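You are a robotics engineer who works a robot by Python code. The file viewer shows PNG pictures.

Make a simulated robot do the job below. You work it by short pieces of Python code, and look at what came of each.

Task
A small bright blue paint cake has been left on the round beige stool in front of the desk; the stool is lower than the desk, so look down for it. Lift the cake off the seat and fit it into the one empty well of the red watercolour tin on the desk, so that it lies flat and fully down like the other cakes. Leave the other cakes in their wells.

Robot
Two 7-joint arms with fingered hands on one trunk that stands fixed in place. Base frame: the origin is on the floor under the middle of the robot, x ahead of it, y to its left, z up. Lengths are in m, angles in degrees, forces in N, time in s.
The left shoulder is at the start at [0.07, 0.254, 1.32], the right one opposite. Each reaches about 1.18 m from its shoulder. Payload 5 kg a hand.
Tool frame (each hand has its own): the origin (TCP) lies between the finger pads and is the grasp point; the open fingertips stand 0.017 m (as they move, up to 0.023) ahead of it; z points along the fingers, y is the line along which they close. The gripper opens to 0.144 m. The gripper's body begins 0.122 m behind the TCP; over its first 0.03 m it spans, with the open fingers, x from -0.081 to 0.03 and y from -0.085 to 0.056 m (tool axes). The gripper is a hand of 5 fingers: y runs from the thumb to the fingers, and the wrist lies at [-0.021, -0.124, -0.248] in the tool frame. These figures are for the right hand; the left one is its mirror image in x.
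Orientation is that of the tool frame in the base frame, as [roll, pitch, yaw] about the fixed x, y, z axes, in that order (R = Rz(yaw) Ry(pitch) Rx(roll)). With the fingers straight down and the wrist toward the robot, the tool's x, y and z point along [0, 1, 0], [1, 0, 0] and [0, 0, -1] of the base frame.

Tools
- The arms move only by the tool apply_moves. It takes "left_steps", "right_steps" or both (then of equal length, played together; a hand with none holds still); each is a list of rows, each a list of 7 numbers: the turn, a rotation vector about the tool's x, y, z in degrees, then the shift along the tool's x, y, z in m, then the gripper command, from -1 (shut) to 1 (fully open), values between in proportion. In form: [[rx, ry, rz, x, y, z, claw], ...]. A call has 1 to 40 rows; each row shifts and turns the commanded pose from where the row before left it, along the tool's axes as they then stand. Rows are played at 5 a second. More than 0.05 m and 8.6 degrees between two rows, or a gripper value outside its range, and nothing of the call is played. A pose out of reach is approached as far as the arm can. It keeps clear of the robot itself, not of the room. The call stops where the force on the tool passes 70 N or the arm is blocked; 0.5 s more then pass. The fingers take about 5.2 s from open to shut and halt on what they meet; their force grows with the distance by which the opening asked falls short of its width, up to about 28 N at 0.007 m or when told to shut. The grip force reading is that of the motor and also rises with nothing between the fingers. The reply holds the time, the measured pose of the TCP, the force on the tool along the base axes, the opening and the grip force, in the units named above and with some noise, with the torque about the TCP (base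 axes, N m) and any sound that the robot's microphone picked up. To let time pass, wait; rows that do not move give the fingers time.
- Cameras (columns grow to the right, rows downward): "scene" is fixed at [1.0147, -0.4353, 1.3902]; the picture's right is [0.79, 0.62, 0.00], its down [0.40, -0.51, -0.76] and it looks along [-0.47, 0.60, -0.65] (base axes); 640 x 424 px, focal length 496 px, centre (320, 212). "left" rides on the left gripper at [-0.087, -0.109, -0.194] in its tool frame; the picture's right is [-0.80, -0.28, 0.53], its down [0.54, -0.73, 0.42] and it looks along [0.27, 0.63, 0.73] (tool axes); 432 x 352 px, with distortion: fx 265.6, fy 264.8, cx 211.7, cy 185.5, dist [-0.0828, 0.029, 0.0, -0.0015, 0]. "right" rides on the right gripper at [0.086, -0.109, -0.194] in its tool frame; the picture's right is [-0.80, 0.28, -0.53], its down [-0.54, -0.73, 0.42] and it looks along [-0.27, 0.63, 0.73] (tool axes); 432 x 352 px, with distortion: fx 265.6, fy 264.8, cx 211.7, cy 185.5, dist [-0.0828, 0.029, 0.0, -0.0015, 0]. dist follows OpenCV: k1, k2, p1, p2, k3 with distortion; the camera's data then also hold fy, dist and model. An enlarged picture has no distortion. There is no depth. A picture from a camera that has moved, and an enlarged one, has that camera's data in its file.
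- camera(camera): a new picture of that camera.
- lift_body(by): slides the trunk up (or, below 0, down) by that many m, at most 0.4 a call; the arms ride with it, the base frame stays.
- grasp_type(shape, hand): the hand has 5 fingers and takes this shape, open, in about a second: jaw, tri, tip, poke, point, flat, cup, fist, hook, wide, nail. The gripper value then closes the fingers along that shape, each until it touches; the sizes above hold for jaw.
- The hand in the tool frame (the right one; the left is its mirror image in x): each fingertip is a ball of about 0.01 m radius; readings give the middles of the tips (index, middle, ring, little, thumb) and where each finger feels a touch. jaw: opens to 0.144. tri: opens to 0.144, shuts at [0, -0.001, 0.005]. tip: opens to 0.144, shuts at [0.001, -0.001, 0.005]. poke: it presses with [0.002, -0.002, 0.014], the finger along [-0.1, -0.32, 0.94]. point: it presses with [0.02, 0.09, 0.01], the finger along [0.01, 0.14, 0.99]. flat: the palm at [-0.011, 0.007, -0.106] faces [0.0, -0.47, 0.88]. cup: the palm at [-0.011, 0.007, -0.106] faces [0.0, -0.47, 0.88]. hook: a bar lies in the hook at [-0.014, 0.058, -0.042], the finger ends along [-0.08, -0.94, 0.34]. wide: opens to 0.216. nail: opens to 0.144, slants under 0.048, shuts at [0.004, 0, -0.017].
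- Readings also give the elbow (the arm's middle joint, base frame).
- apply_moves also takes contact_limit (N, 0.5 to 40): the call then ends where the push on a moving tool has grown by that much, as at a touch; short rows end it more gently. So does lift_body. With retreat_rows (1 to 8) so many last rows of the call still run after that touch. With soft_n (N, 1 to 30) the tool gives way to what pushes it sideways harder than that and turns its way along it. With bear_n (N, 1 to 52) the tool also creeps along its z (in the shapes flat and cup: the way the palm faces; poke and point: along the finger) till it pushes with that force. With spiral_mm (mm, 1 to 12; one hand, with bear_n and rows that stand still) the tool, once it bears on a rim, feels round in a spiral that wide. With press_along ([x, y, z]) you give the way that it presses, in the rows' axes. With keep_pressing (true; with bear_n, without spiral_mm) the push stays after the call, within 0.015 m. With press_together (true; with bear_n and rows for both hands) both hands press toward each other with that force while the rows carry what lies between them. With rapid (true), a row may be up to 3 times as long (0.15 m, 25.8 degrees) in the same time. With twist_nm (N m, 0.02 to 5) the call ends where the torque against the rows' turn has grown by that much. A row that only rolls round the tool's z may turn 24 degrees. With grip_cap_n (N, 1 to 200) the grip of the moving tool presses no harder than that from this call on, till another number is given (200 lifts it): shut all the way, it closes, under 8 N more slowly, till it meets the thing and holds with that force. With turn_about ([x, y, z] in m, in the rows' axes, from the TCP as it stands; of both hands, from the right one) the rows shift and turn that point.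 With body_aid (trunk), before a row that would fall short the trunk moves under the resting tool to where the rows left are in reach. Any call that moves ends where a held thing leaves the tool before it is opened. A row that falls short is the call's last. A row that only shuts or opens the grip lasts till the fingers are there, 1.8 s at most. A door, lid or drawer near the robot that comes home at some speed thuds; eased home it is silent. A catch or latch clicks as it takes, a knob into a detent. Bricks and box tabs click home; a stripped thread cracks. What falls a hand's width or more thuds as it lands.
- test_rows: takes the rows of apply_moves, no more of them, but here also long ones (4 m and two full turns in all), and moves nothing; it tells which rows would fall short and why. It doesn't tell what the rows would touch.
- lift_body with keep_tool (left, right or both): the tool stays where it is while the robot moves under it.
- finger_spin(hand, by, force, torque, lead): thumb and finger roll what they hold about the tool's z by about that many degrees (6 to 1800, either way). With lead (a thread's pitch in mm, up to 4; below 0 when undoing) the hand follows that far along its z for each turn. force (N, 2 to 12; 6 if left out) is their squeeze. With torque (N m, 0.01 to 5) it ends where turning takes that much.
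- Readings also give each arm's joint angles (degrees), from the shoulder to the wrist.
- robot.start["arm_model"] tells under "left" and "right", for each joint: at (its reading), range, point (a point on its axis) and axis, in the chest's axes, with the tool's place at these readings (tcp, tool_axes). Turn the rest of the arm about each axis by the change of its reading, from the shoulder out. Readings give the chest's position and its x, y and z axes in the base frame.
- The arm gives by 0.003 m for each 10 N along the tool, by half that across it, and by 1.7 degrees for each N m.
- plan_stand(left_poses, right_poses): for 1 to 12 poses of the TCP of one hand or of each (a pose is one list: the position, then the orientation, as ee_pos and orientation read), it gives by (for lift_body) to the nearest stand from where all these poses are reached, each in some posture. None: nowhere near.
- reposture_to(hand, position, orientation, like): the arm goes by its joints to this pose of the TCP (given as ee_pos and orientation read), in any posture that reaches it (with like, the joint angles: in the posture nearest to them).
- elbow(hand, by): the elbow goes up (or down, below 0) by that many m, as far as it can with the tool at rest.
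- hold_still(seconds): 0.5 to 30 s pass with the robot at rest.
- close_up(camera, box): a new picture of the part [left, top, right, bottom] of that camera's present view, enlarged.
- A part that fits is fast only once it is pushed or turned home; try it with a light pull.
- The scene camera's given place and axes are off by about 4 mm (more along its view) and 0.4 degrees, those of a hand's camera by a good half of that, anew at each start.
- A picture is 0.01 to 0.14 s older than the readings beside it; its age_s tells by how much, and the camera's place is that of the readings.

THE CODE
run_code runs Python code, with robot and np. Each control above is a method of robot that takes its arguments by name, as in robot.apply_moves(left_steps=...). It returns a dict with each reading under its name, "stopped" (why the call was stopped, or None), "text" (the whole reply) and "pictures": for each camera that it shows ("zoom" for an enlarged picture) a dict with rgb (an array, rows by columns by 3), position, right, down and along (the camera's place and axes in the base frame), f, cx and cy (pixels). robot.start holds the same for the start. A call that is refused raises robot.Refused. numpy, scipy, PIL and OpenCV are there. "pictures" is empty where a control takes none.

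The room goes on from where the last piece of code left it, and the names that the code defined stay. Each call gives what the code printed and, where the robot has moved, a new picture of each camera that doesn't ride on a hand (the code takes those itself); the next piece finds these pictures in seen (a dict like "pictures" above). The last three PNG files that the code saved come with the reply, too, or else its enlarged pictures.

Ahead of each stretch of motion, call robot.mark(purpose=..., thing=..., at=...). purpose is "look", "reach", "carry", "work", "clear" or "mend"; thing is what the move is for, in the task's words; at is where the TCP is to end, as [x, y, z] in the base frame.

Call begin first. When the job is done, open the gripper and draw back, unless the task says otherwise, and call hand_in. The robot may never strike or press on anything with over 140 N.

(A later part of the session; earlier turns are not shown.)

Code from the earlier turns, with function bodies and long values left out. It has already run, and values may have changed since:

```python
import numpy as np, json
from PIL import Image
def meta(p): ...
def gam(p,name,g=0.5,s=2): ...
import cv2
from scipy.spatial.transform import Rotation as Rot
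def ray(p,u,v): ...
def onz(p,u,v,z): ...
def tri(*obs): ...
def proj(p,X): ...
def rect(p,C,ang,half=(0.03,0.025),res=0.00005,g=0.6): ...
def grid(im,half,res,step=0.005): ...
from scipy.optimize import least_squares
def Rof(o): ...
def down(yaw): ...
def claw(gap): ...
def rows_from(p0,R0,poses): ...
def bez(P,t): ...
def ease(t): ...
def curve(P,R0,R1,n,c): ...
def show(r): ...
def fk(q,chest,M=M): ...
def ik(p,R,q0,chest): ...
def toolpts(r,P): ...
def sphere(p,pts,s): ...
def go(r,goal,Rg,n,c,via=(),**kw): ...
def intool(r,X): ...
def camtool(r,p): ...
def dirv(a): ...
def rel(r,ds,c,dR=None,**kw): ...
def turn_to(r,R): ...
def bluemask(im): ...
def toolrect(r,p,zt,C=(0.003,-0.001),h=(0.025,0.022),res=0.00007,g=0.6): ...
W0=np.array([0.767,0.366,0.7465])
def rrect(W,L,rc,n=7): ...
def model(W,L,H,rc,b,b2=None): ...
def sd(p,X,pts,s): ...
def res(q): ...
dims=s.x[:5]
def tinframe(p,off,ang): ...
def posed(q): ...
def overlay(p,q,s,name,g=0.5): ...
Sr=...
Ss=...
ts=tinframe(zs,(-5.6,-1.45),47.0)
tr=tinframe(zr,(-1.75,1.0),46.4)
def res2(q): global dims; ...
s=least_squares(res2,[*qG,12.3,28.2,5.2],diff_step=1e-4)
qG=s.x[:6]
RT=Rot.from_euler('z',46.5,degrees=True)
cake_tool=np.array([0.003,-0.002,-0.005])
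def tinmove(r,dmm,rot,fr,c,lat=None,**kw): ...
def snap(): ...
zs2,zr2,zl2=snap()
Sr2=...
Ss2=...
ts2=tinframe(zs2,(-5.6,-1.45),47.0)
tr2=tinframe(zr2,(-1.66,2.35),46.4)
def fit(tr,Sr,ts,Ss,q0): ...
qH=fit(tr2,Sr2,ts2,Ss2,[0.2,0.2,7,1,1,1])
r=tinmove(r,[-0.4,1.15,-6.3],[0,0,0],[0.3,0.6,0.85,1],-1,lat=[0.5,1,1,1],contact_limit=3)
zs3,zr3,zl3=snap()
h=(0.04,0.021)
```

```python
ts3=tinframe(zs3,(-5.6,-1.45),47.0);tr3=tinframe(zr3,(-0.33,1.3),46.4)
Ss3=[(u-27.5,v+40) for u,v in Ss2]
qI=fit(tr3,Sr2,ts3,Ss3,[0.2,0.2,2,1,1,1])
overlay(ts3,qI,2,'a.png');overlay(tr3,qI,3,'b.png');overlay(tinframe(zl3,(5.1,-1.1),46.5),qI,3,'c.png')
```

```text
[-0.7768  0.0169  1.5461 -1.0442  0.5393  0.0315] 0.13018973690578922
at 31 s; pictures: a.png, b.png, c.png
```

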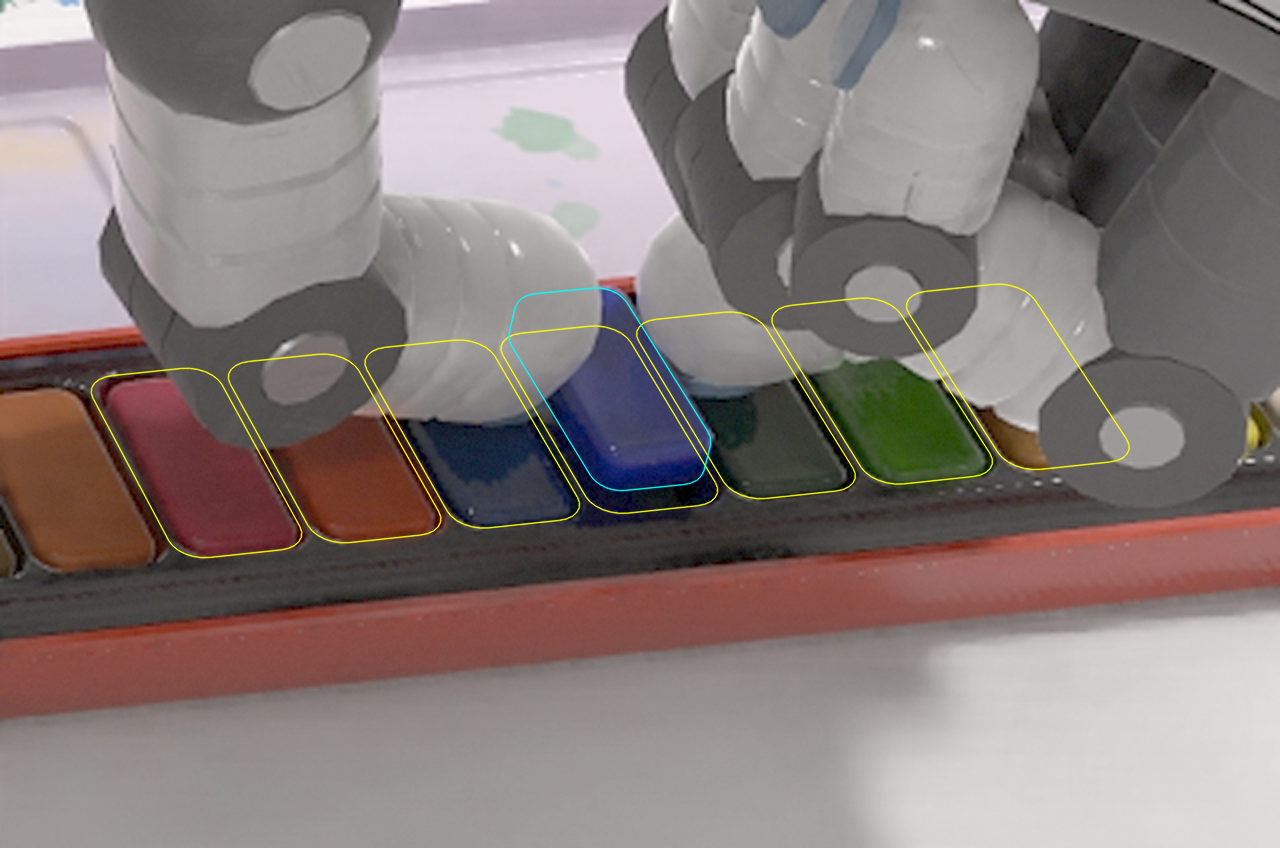

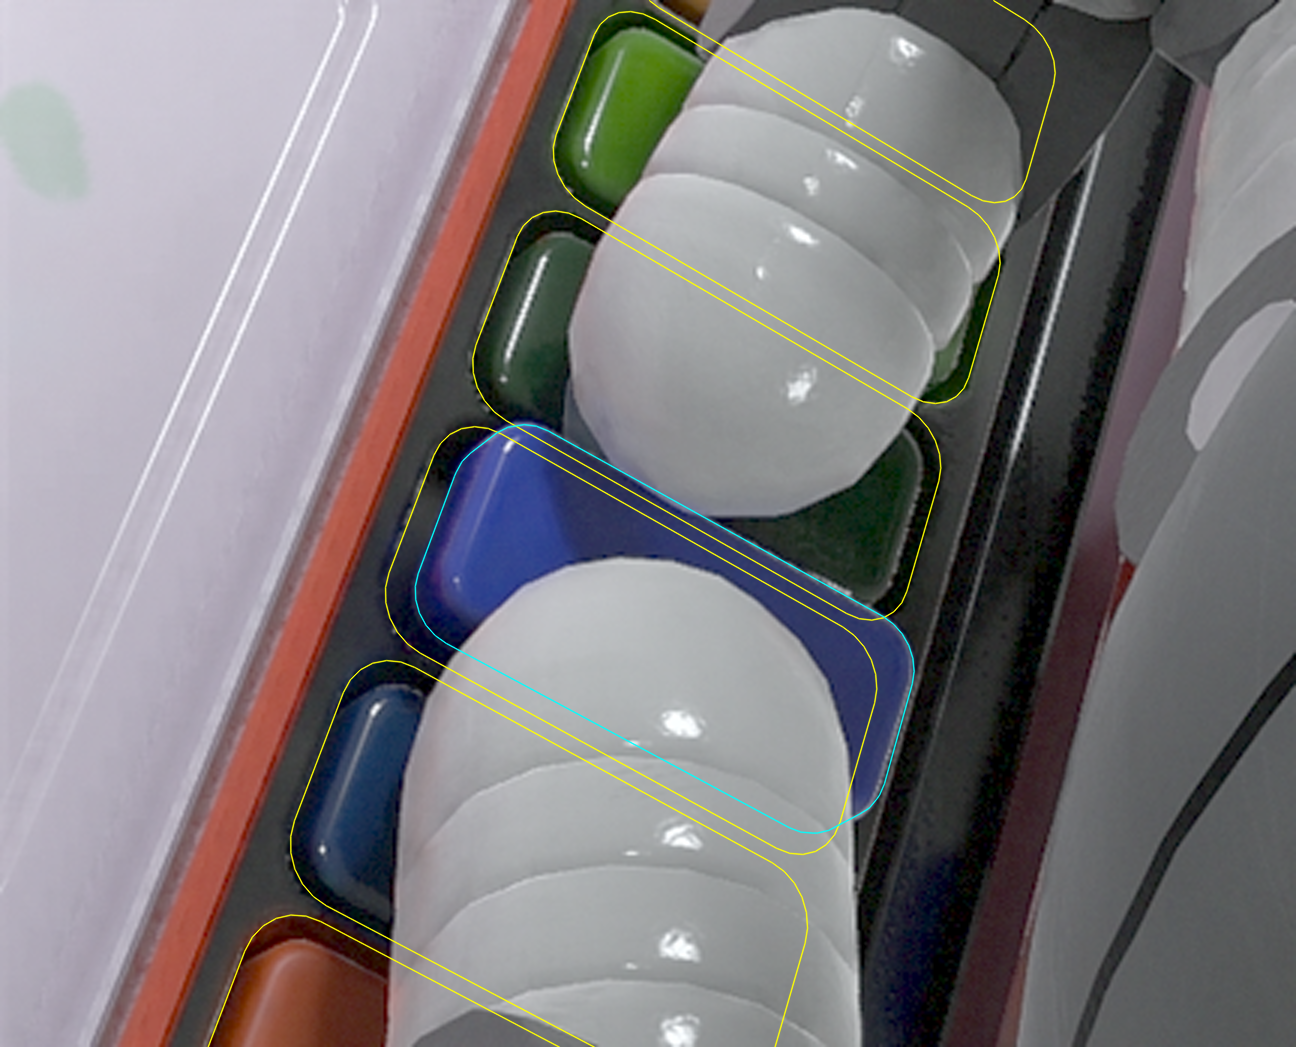

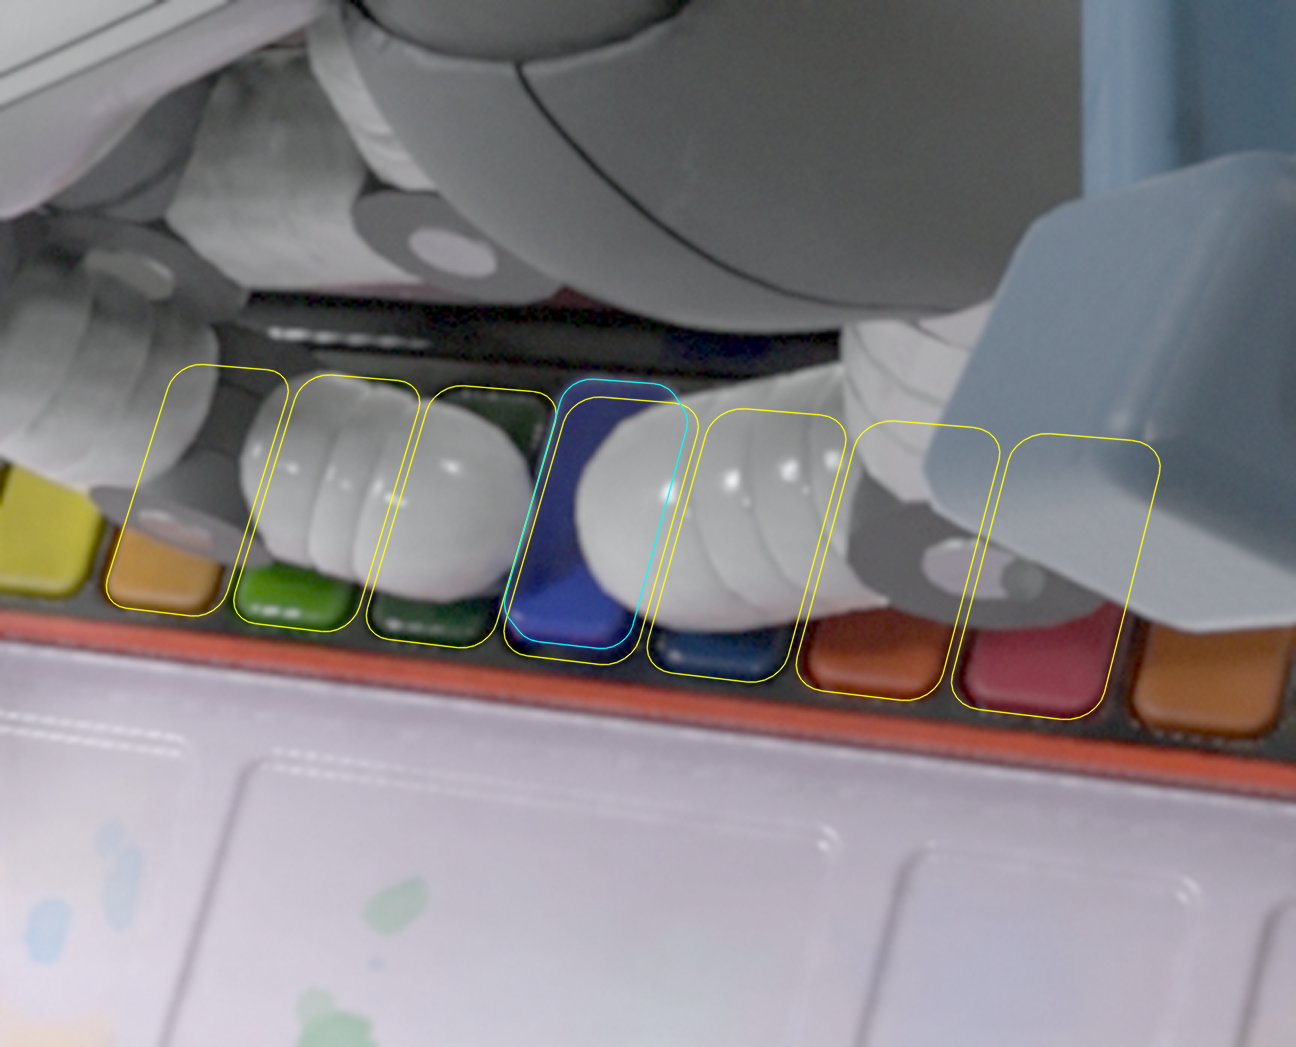

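```python
r=tinmove(r,[0.8,0,-1.7],[0,0,0],[0.2,0.6,1],-1,lat=[0.8,1,1],contact_limit=2);show(r);rJ=r
zs4,zr4,zl4=snap()
def shift(a,b,box,m=40):
    x0,y0,x1,y1=box;t=a[y0:y1,x0:x1];X0=max(0,x0-m);Y0=max(0,y0-m)
    c=cv2.matchTemplate(b[Y0:y1+m,X0:x1+m],t,cv2.TM_CCOEFF_NORMED);_,v,_,l=cv2.minMaxLoc(c)
    return np.array([l[0]+X0-x0,l[1]+Y0-y0]),v
up=lambda p,s:cv2.resize(p['rgb'],None,fx=s,fy=s,interpolation=cv2.INTER_CUBIC)
def measure(zsn,zrn):
    ds,v1=shift(up(zs2,4),up(zsn,4),(400,440,900,760),140)
    dr,v2=shift(rect(zr3,W0,47,h,0.00007,0.5),rect(zrn,W0,47,h,0.00007,0.5),(690,30,1050,105))
    print(ds/2,v1,dr,v2)
    ts=tinframe(zsn,(-5.6,-1.45),47.0);tr=tinframe(zrn,(-0.33+dr[0]*0.07,1.3-dr[1]*0.07),46.4)
    q=fit(tr,Sr2,ts,[(u+ds[0]/2,v+ds[1]/2) for u,v in Ss2],[0.2,0.2,2,1,1,1])
    overlay(ts,q,2,'a.png');overlay(tr,q,3,'b.png');return q
qJ=measure(zs4,zr4)
```

```text
stopped None
time_s 32.0
right_ee_pos [0.7662, 0.3669, 0.743]
right_orientation [-179.4, -3.3, 136.1]
right_contact_force [-0.5, -1.6, 0.4]
right_wrist_torque [0.0, 0.0, 0.01]
right_finger_gap 0.0049
right_grip_force 5.1
right_fingertips [[0.0049, 0.0104, -0.0161], [-0.0121, -0.0042, -0.0811], [-0.035, -0.0076, -0.0914], [-0.0522, -0.0086, -0.0978], [0.004, -0.016, -0.0168]]
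right_joint angles [70.3, -11.6, -86.9, 53.7, 58.0, -48.9, 25.8]
chest position [0.0065, 0.0036, 1.2001]
* right_touch [[-0.001, 0.0041, -0.0067], None, None, None, [-0.0005, -0.0081, -0.0076]]
* right joints allow a turn about the tool's z of [50.0, -40.0]
[-21.  58.] 0.9767419695854187 [-8  5] 0.9585219621658325
[ 0.1247 -0.1806 -0.8057 -0.6947  0.842   0.7466] 0.1752899412750691
at 32 s; pictures: scene, a.png, b.png
```

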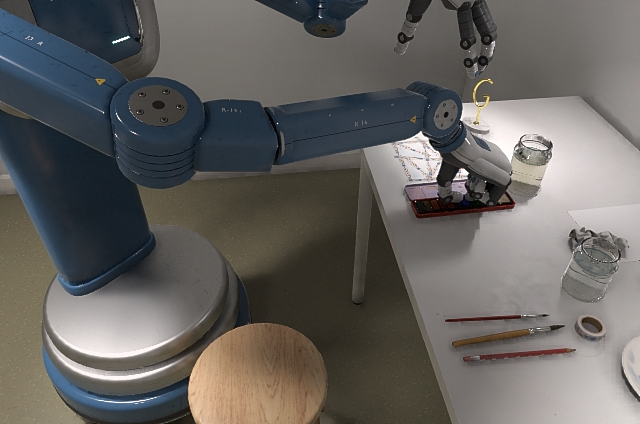

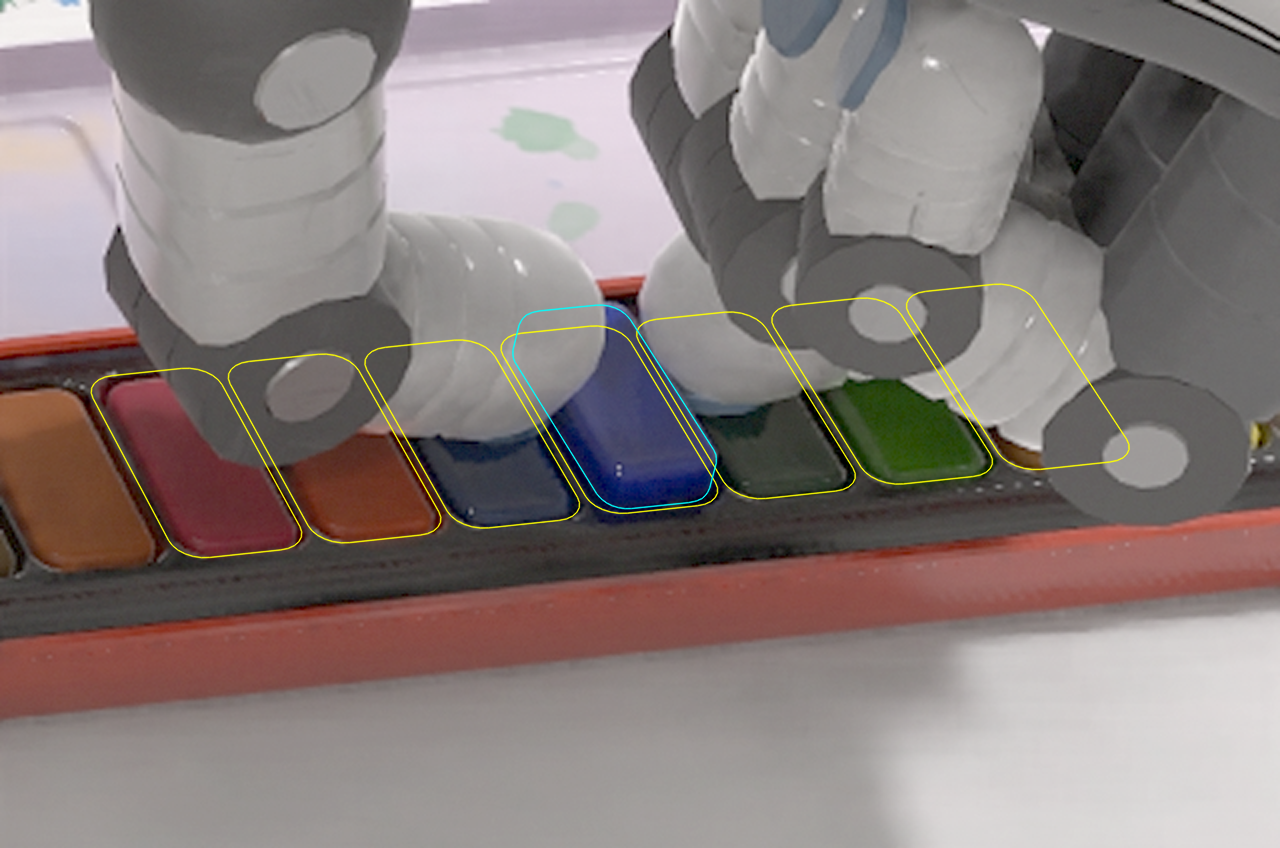

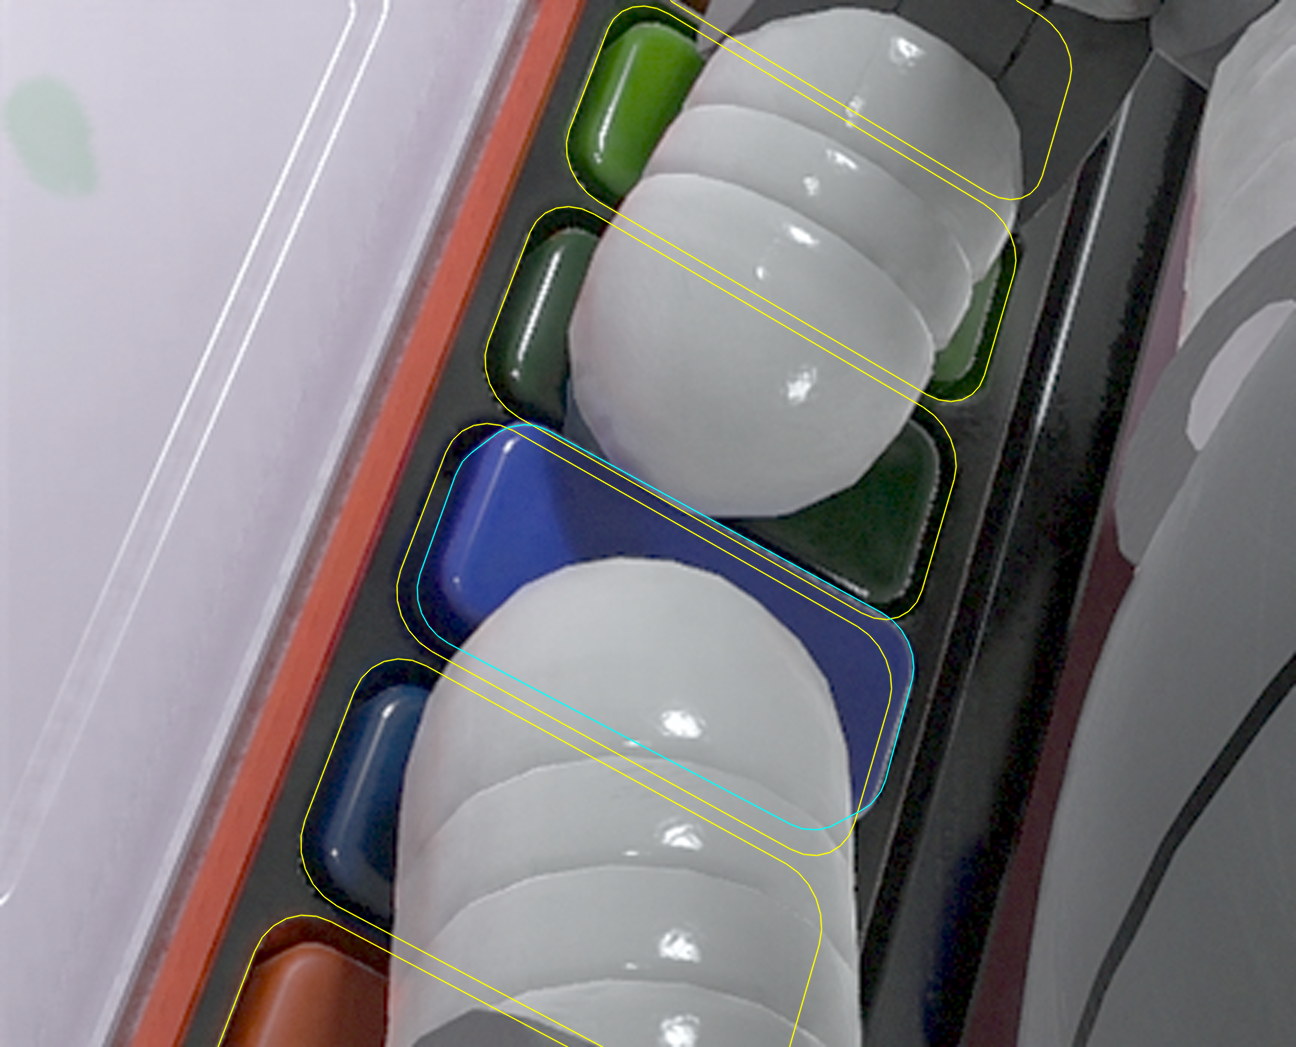

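```python
robot.mark(purpose='clear',thing='blue paint cake',at=[0.766,0.367,0.743])
r=robot.apply_moves(right_steps=[[0,0,0,0,0,0,claw(0.016)]]*2);show(r);print(r['text'].splitlines()[-2:]);rK=r
zs5,zr5,zl5=snap()
gam(zs5,'a.png',0.5,2);gam(zr5,'b.png',0.5,3)
```

```text
stopped None
time_s 33.7
right_ee_pos [0.7665, 0.3667, 0.7432]
right_orientation [-179.4, -3.2, 136.1]
right_contact_force [0.1, 0.1, 0.9]
right_wrist_torque [0.0, 0.04, -0.01]
right_finger_gap 0.0163
right_grip_force 0.1
right_fingertips [[0.0039, 0.0184, -0.0157], [-0.0119, -0.0059, -0.0683], [-0.0352, -0.0103, -0.0786], [-0.052, -0.0114, -0.0895], [0.0028, -0.0188, -0.0186]]
right_joint angles [70.3, -11.6, -86.9, 53.7, 57.9, -48.9, 25.8]
chest position [0.0065, 0.0035, 1.2001]
* left_mean force [-0.04, -0.18, -0.11]
* right_mean force [0.28, -0.07, 0.14]
* right_touch [[0.0083, 0.0134, -0.004], None, None, None, None]
* right joints allow a turn about the tool's z of [50.0, -40.0]
['chest position: [0.0065, 0.0035, 1.2001]', 'chest axes: [[1.0, 0.0, -0.0054], [0.0, 1.0, -0.0034], [0.0054, 0.0034, 1.0]]']
at 34 s; pictures: scene, a.png, b.png
```

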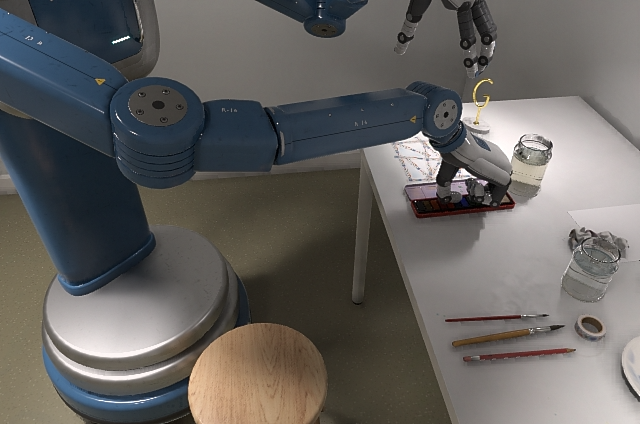

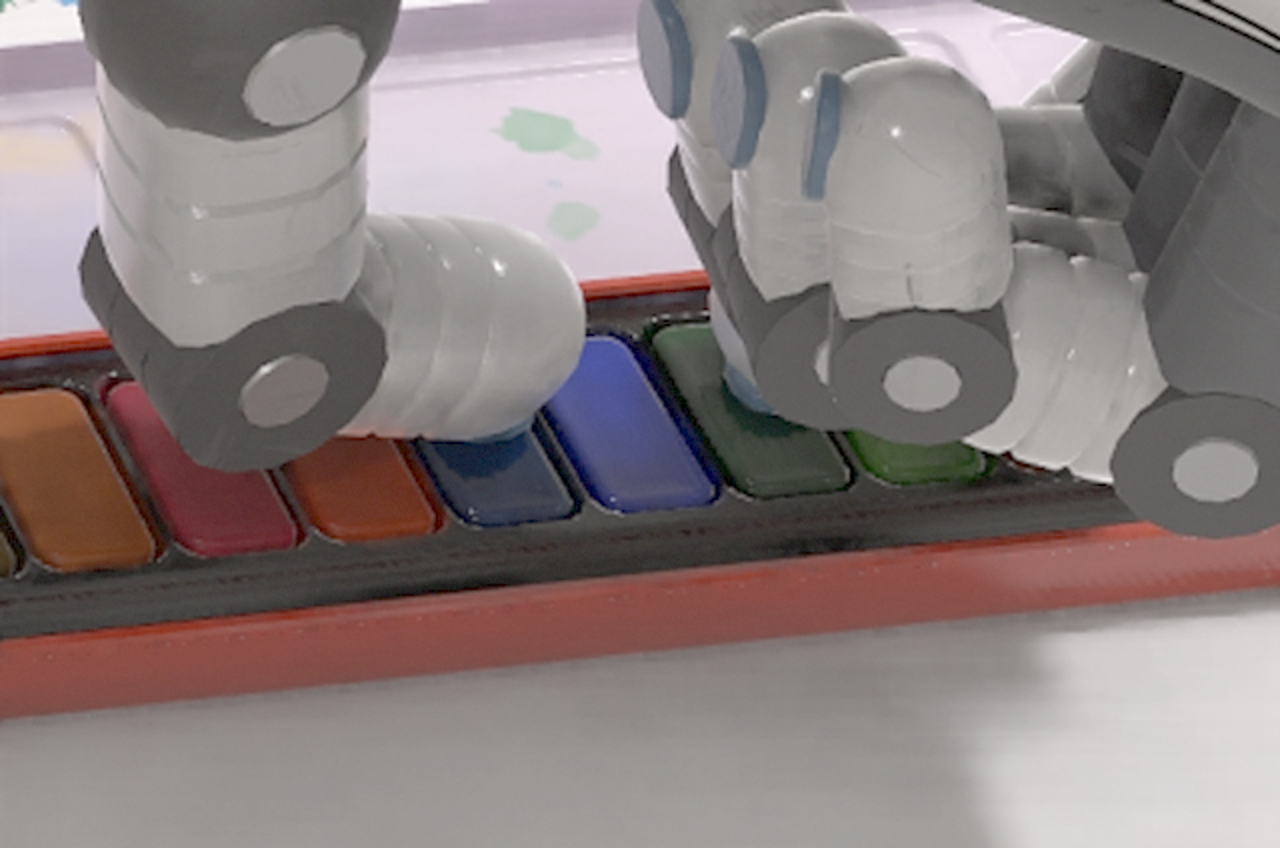

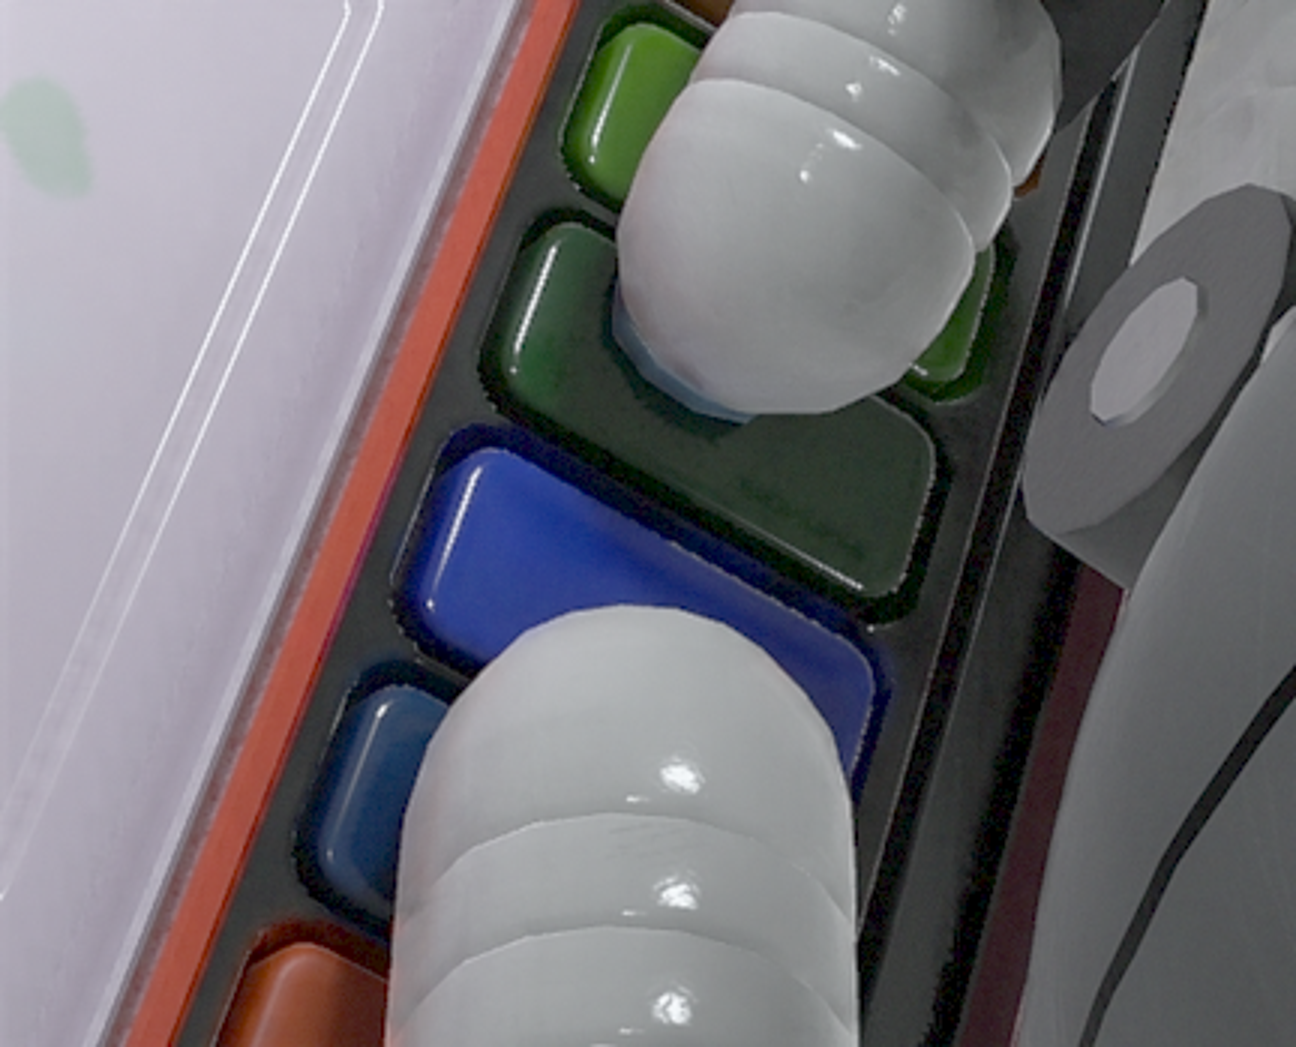

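```python
hh=(0.04,0.018)
Image.fromarray(np.vstack([grid(rect(tinframe(p,o,a),[0,0,0],0,hh,0.00007,0.5),hh,0.00007) for p,o,a in ((zs5,(-5.6,-1.45),47),(zr5,(-0.9,1.0),46.4),(zl5,(5.1,-1.1),46.5))])).save('a.png')
```

```text
at 34 s; pictures: a.png
```

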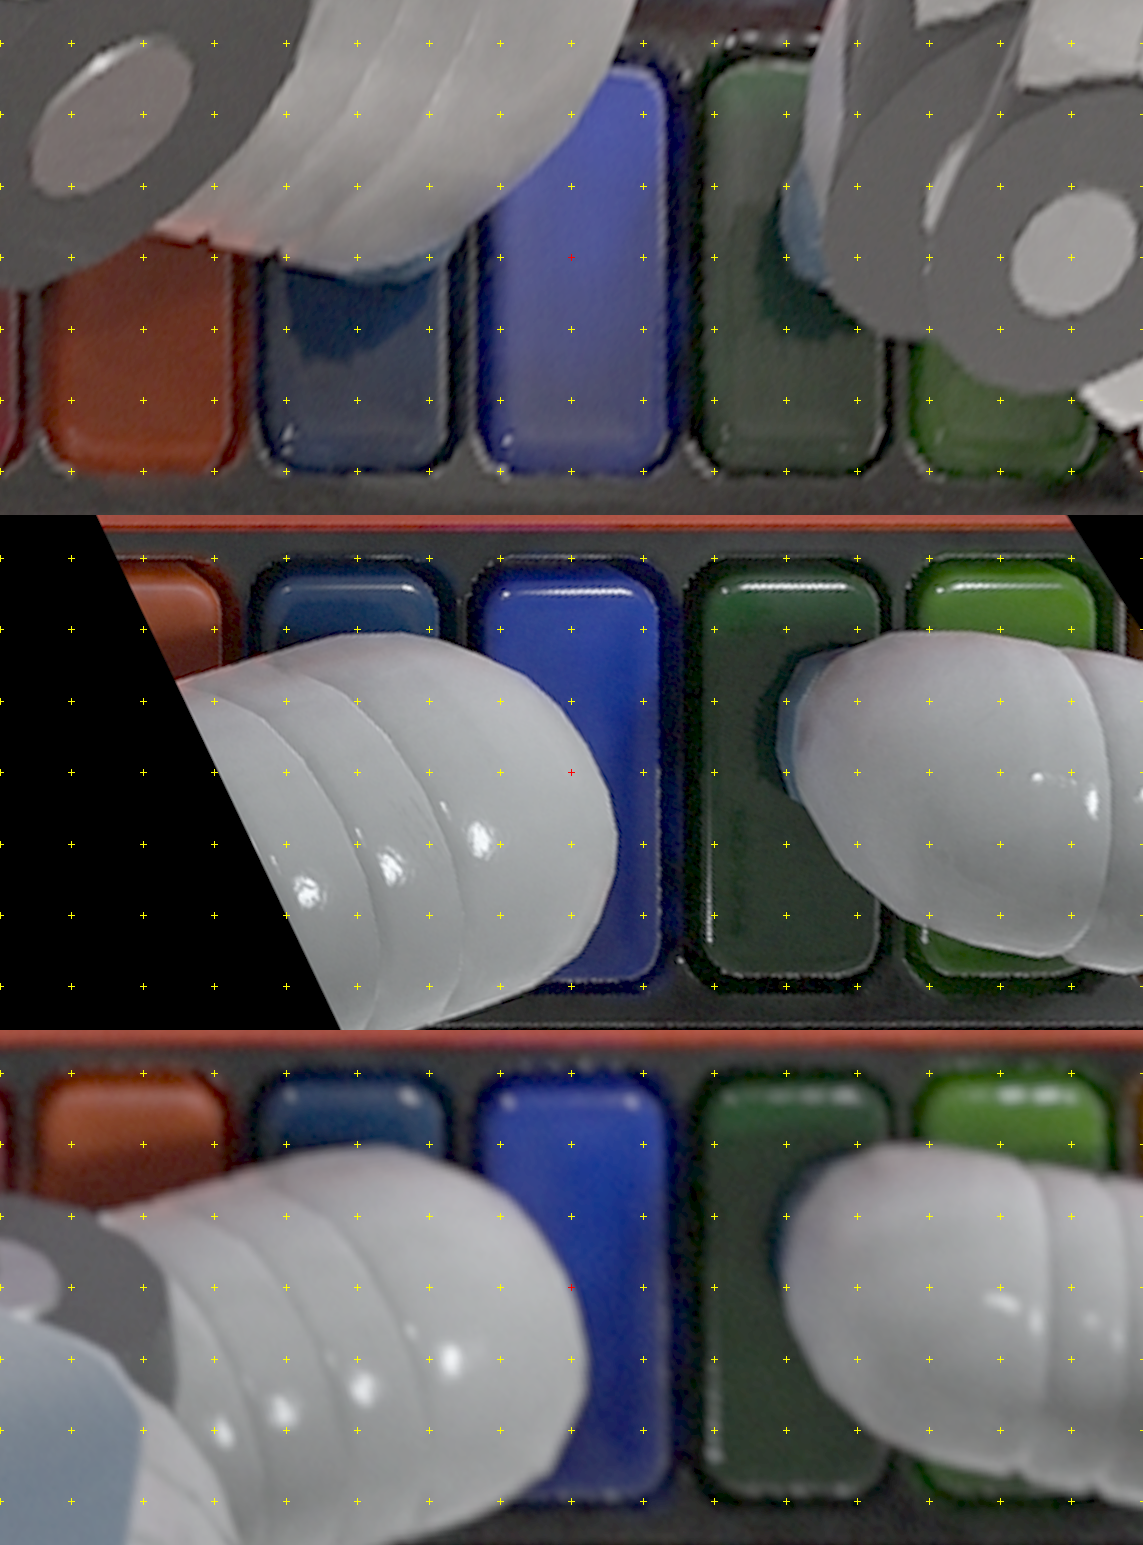

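```python
p0=np.array(r['right_ee_pos']);R0=Rof(r['right_orientation'])
goal=np.array([0.70,0.27,0.89])
robot.mark(purpose='clear',thing='red watercolour tin',at=[float(v) for v in goal])
poses=curve([p0,p0+[0,0,0.07],p0+[-0.01,-0.02,0.12],goal],R0,down(132),16,1)
poses=[(p,R,claw(0.016) if p[2]-p0[2]<0.03 else 1.0) for p,R,c in poses]
rows=rows_from(p0,R0,poses)
t=robot.test_rows(right_steps=rows)['text'];print(t)
if t.startswith('every'):
    r=robot.apply_moves(right_steps=rows);show(r)
    f1=robot.close_up(camera='scene',box=[400,165,520,245])['pictures']['zoom'];gam(f1,'a.png',0.7)
    f2=robot.close_up(camera='scene',box=[432,180,498,224])['pictures']['zoom']
    f3=robot.close_up(camera='left',box=[264,151,336,210])['pictures']['zoom']
    Image.fromarray(np.vstack([grid(rect(tinframe(p,o,a),[0,0,0],0,hh,0.00007,0.5),hh,0.00007) for p,o,a in ((f2,(-5.6,-1.45),47),(f3,(5.1,-1.1),46.5))])).save('b.png')
```

```text
every row is in reach
right fingertips at the last pose, as now bent (base frame): [[0.711, 0.287, 0.904], [0.703, 0.258, 0.956], [0.716, 0.238, 0.967], [0.727, 0.225, 0.977], [0.684, 0.261, 0.906]]
stopped None
time_s 37.3
right_ee_pos [0.6998, 0.2713, 0.89]
right_orientation [179.7, 0.1, 131.9]
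right_contact_force [-0.6, -0.5, 0.4]
right_wrist_torque [0.0, 0.0, 0.01]
right_finger_gap 0.1377
right_grip_force 0.0
right_fingertips [[-0.0003, 0.0808, 0.0033], [-0.0128, -0.0059, -0.0669], [-0.0352, -0.0103, -0.0786], [-0.0527, -0.0113, -0.0872], [0.0002, -0.0835, 0.0037]]
right_joint angles [78.8, 4.6, -84.2, 89.0, 52.6, -66.9, 45.9]
chest position [0.0066, 0.0033, 1.201]
* right joints allow a turn about the tool's z of [100.0, -110.0]
at 38 s; pictures: scene, a.png, b.png
```

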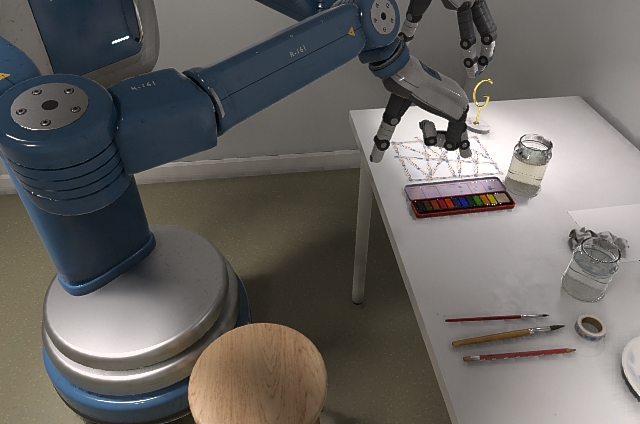

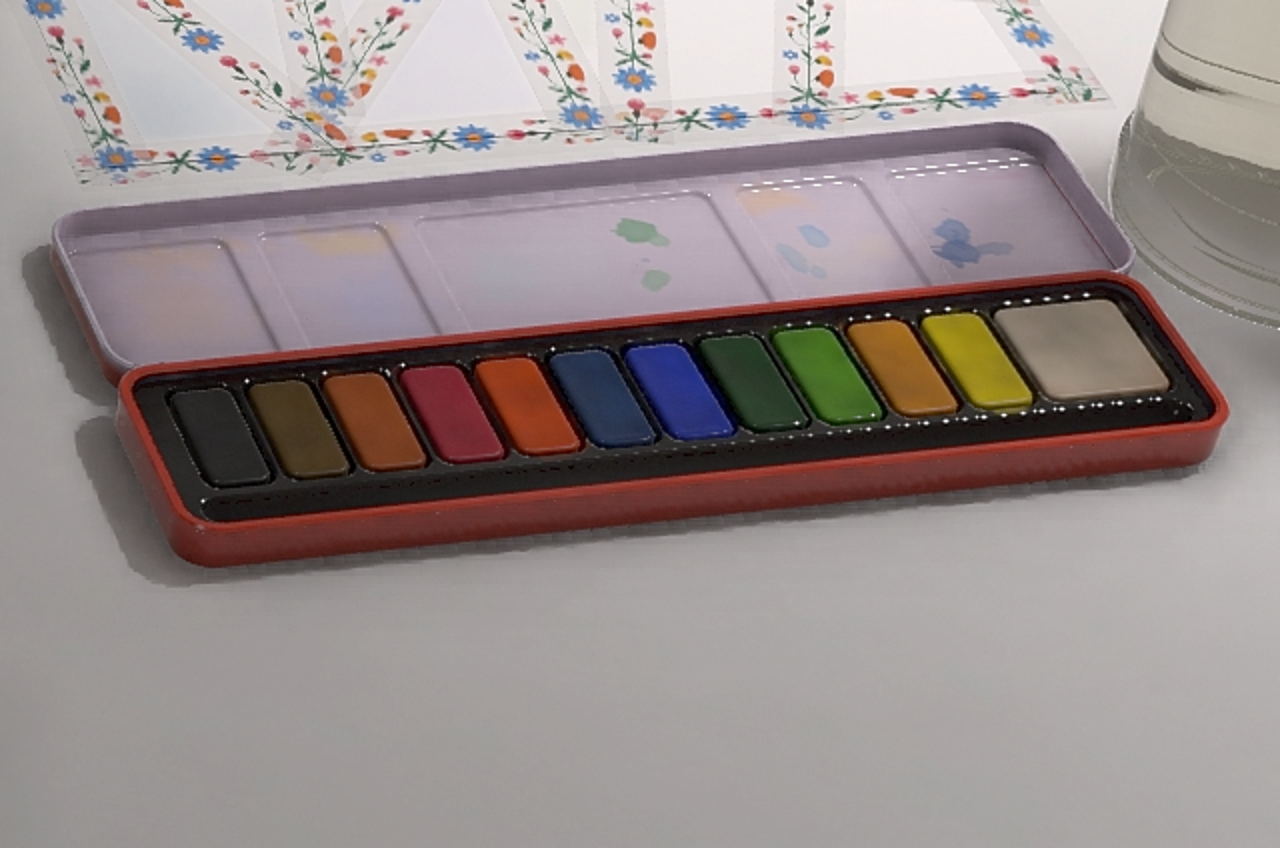

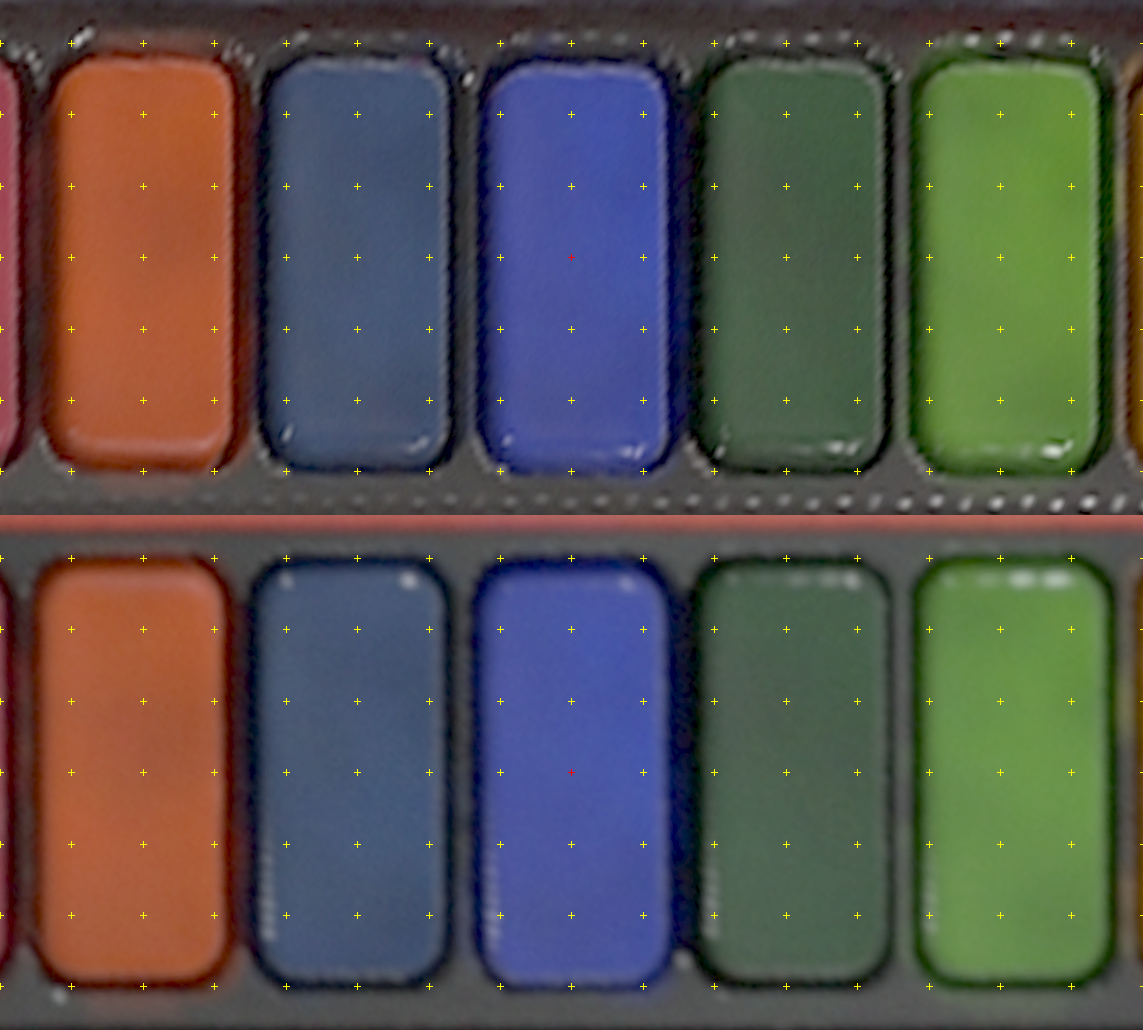

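Request:
hand_in()

```text
Handed in.
```

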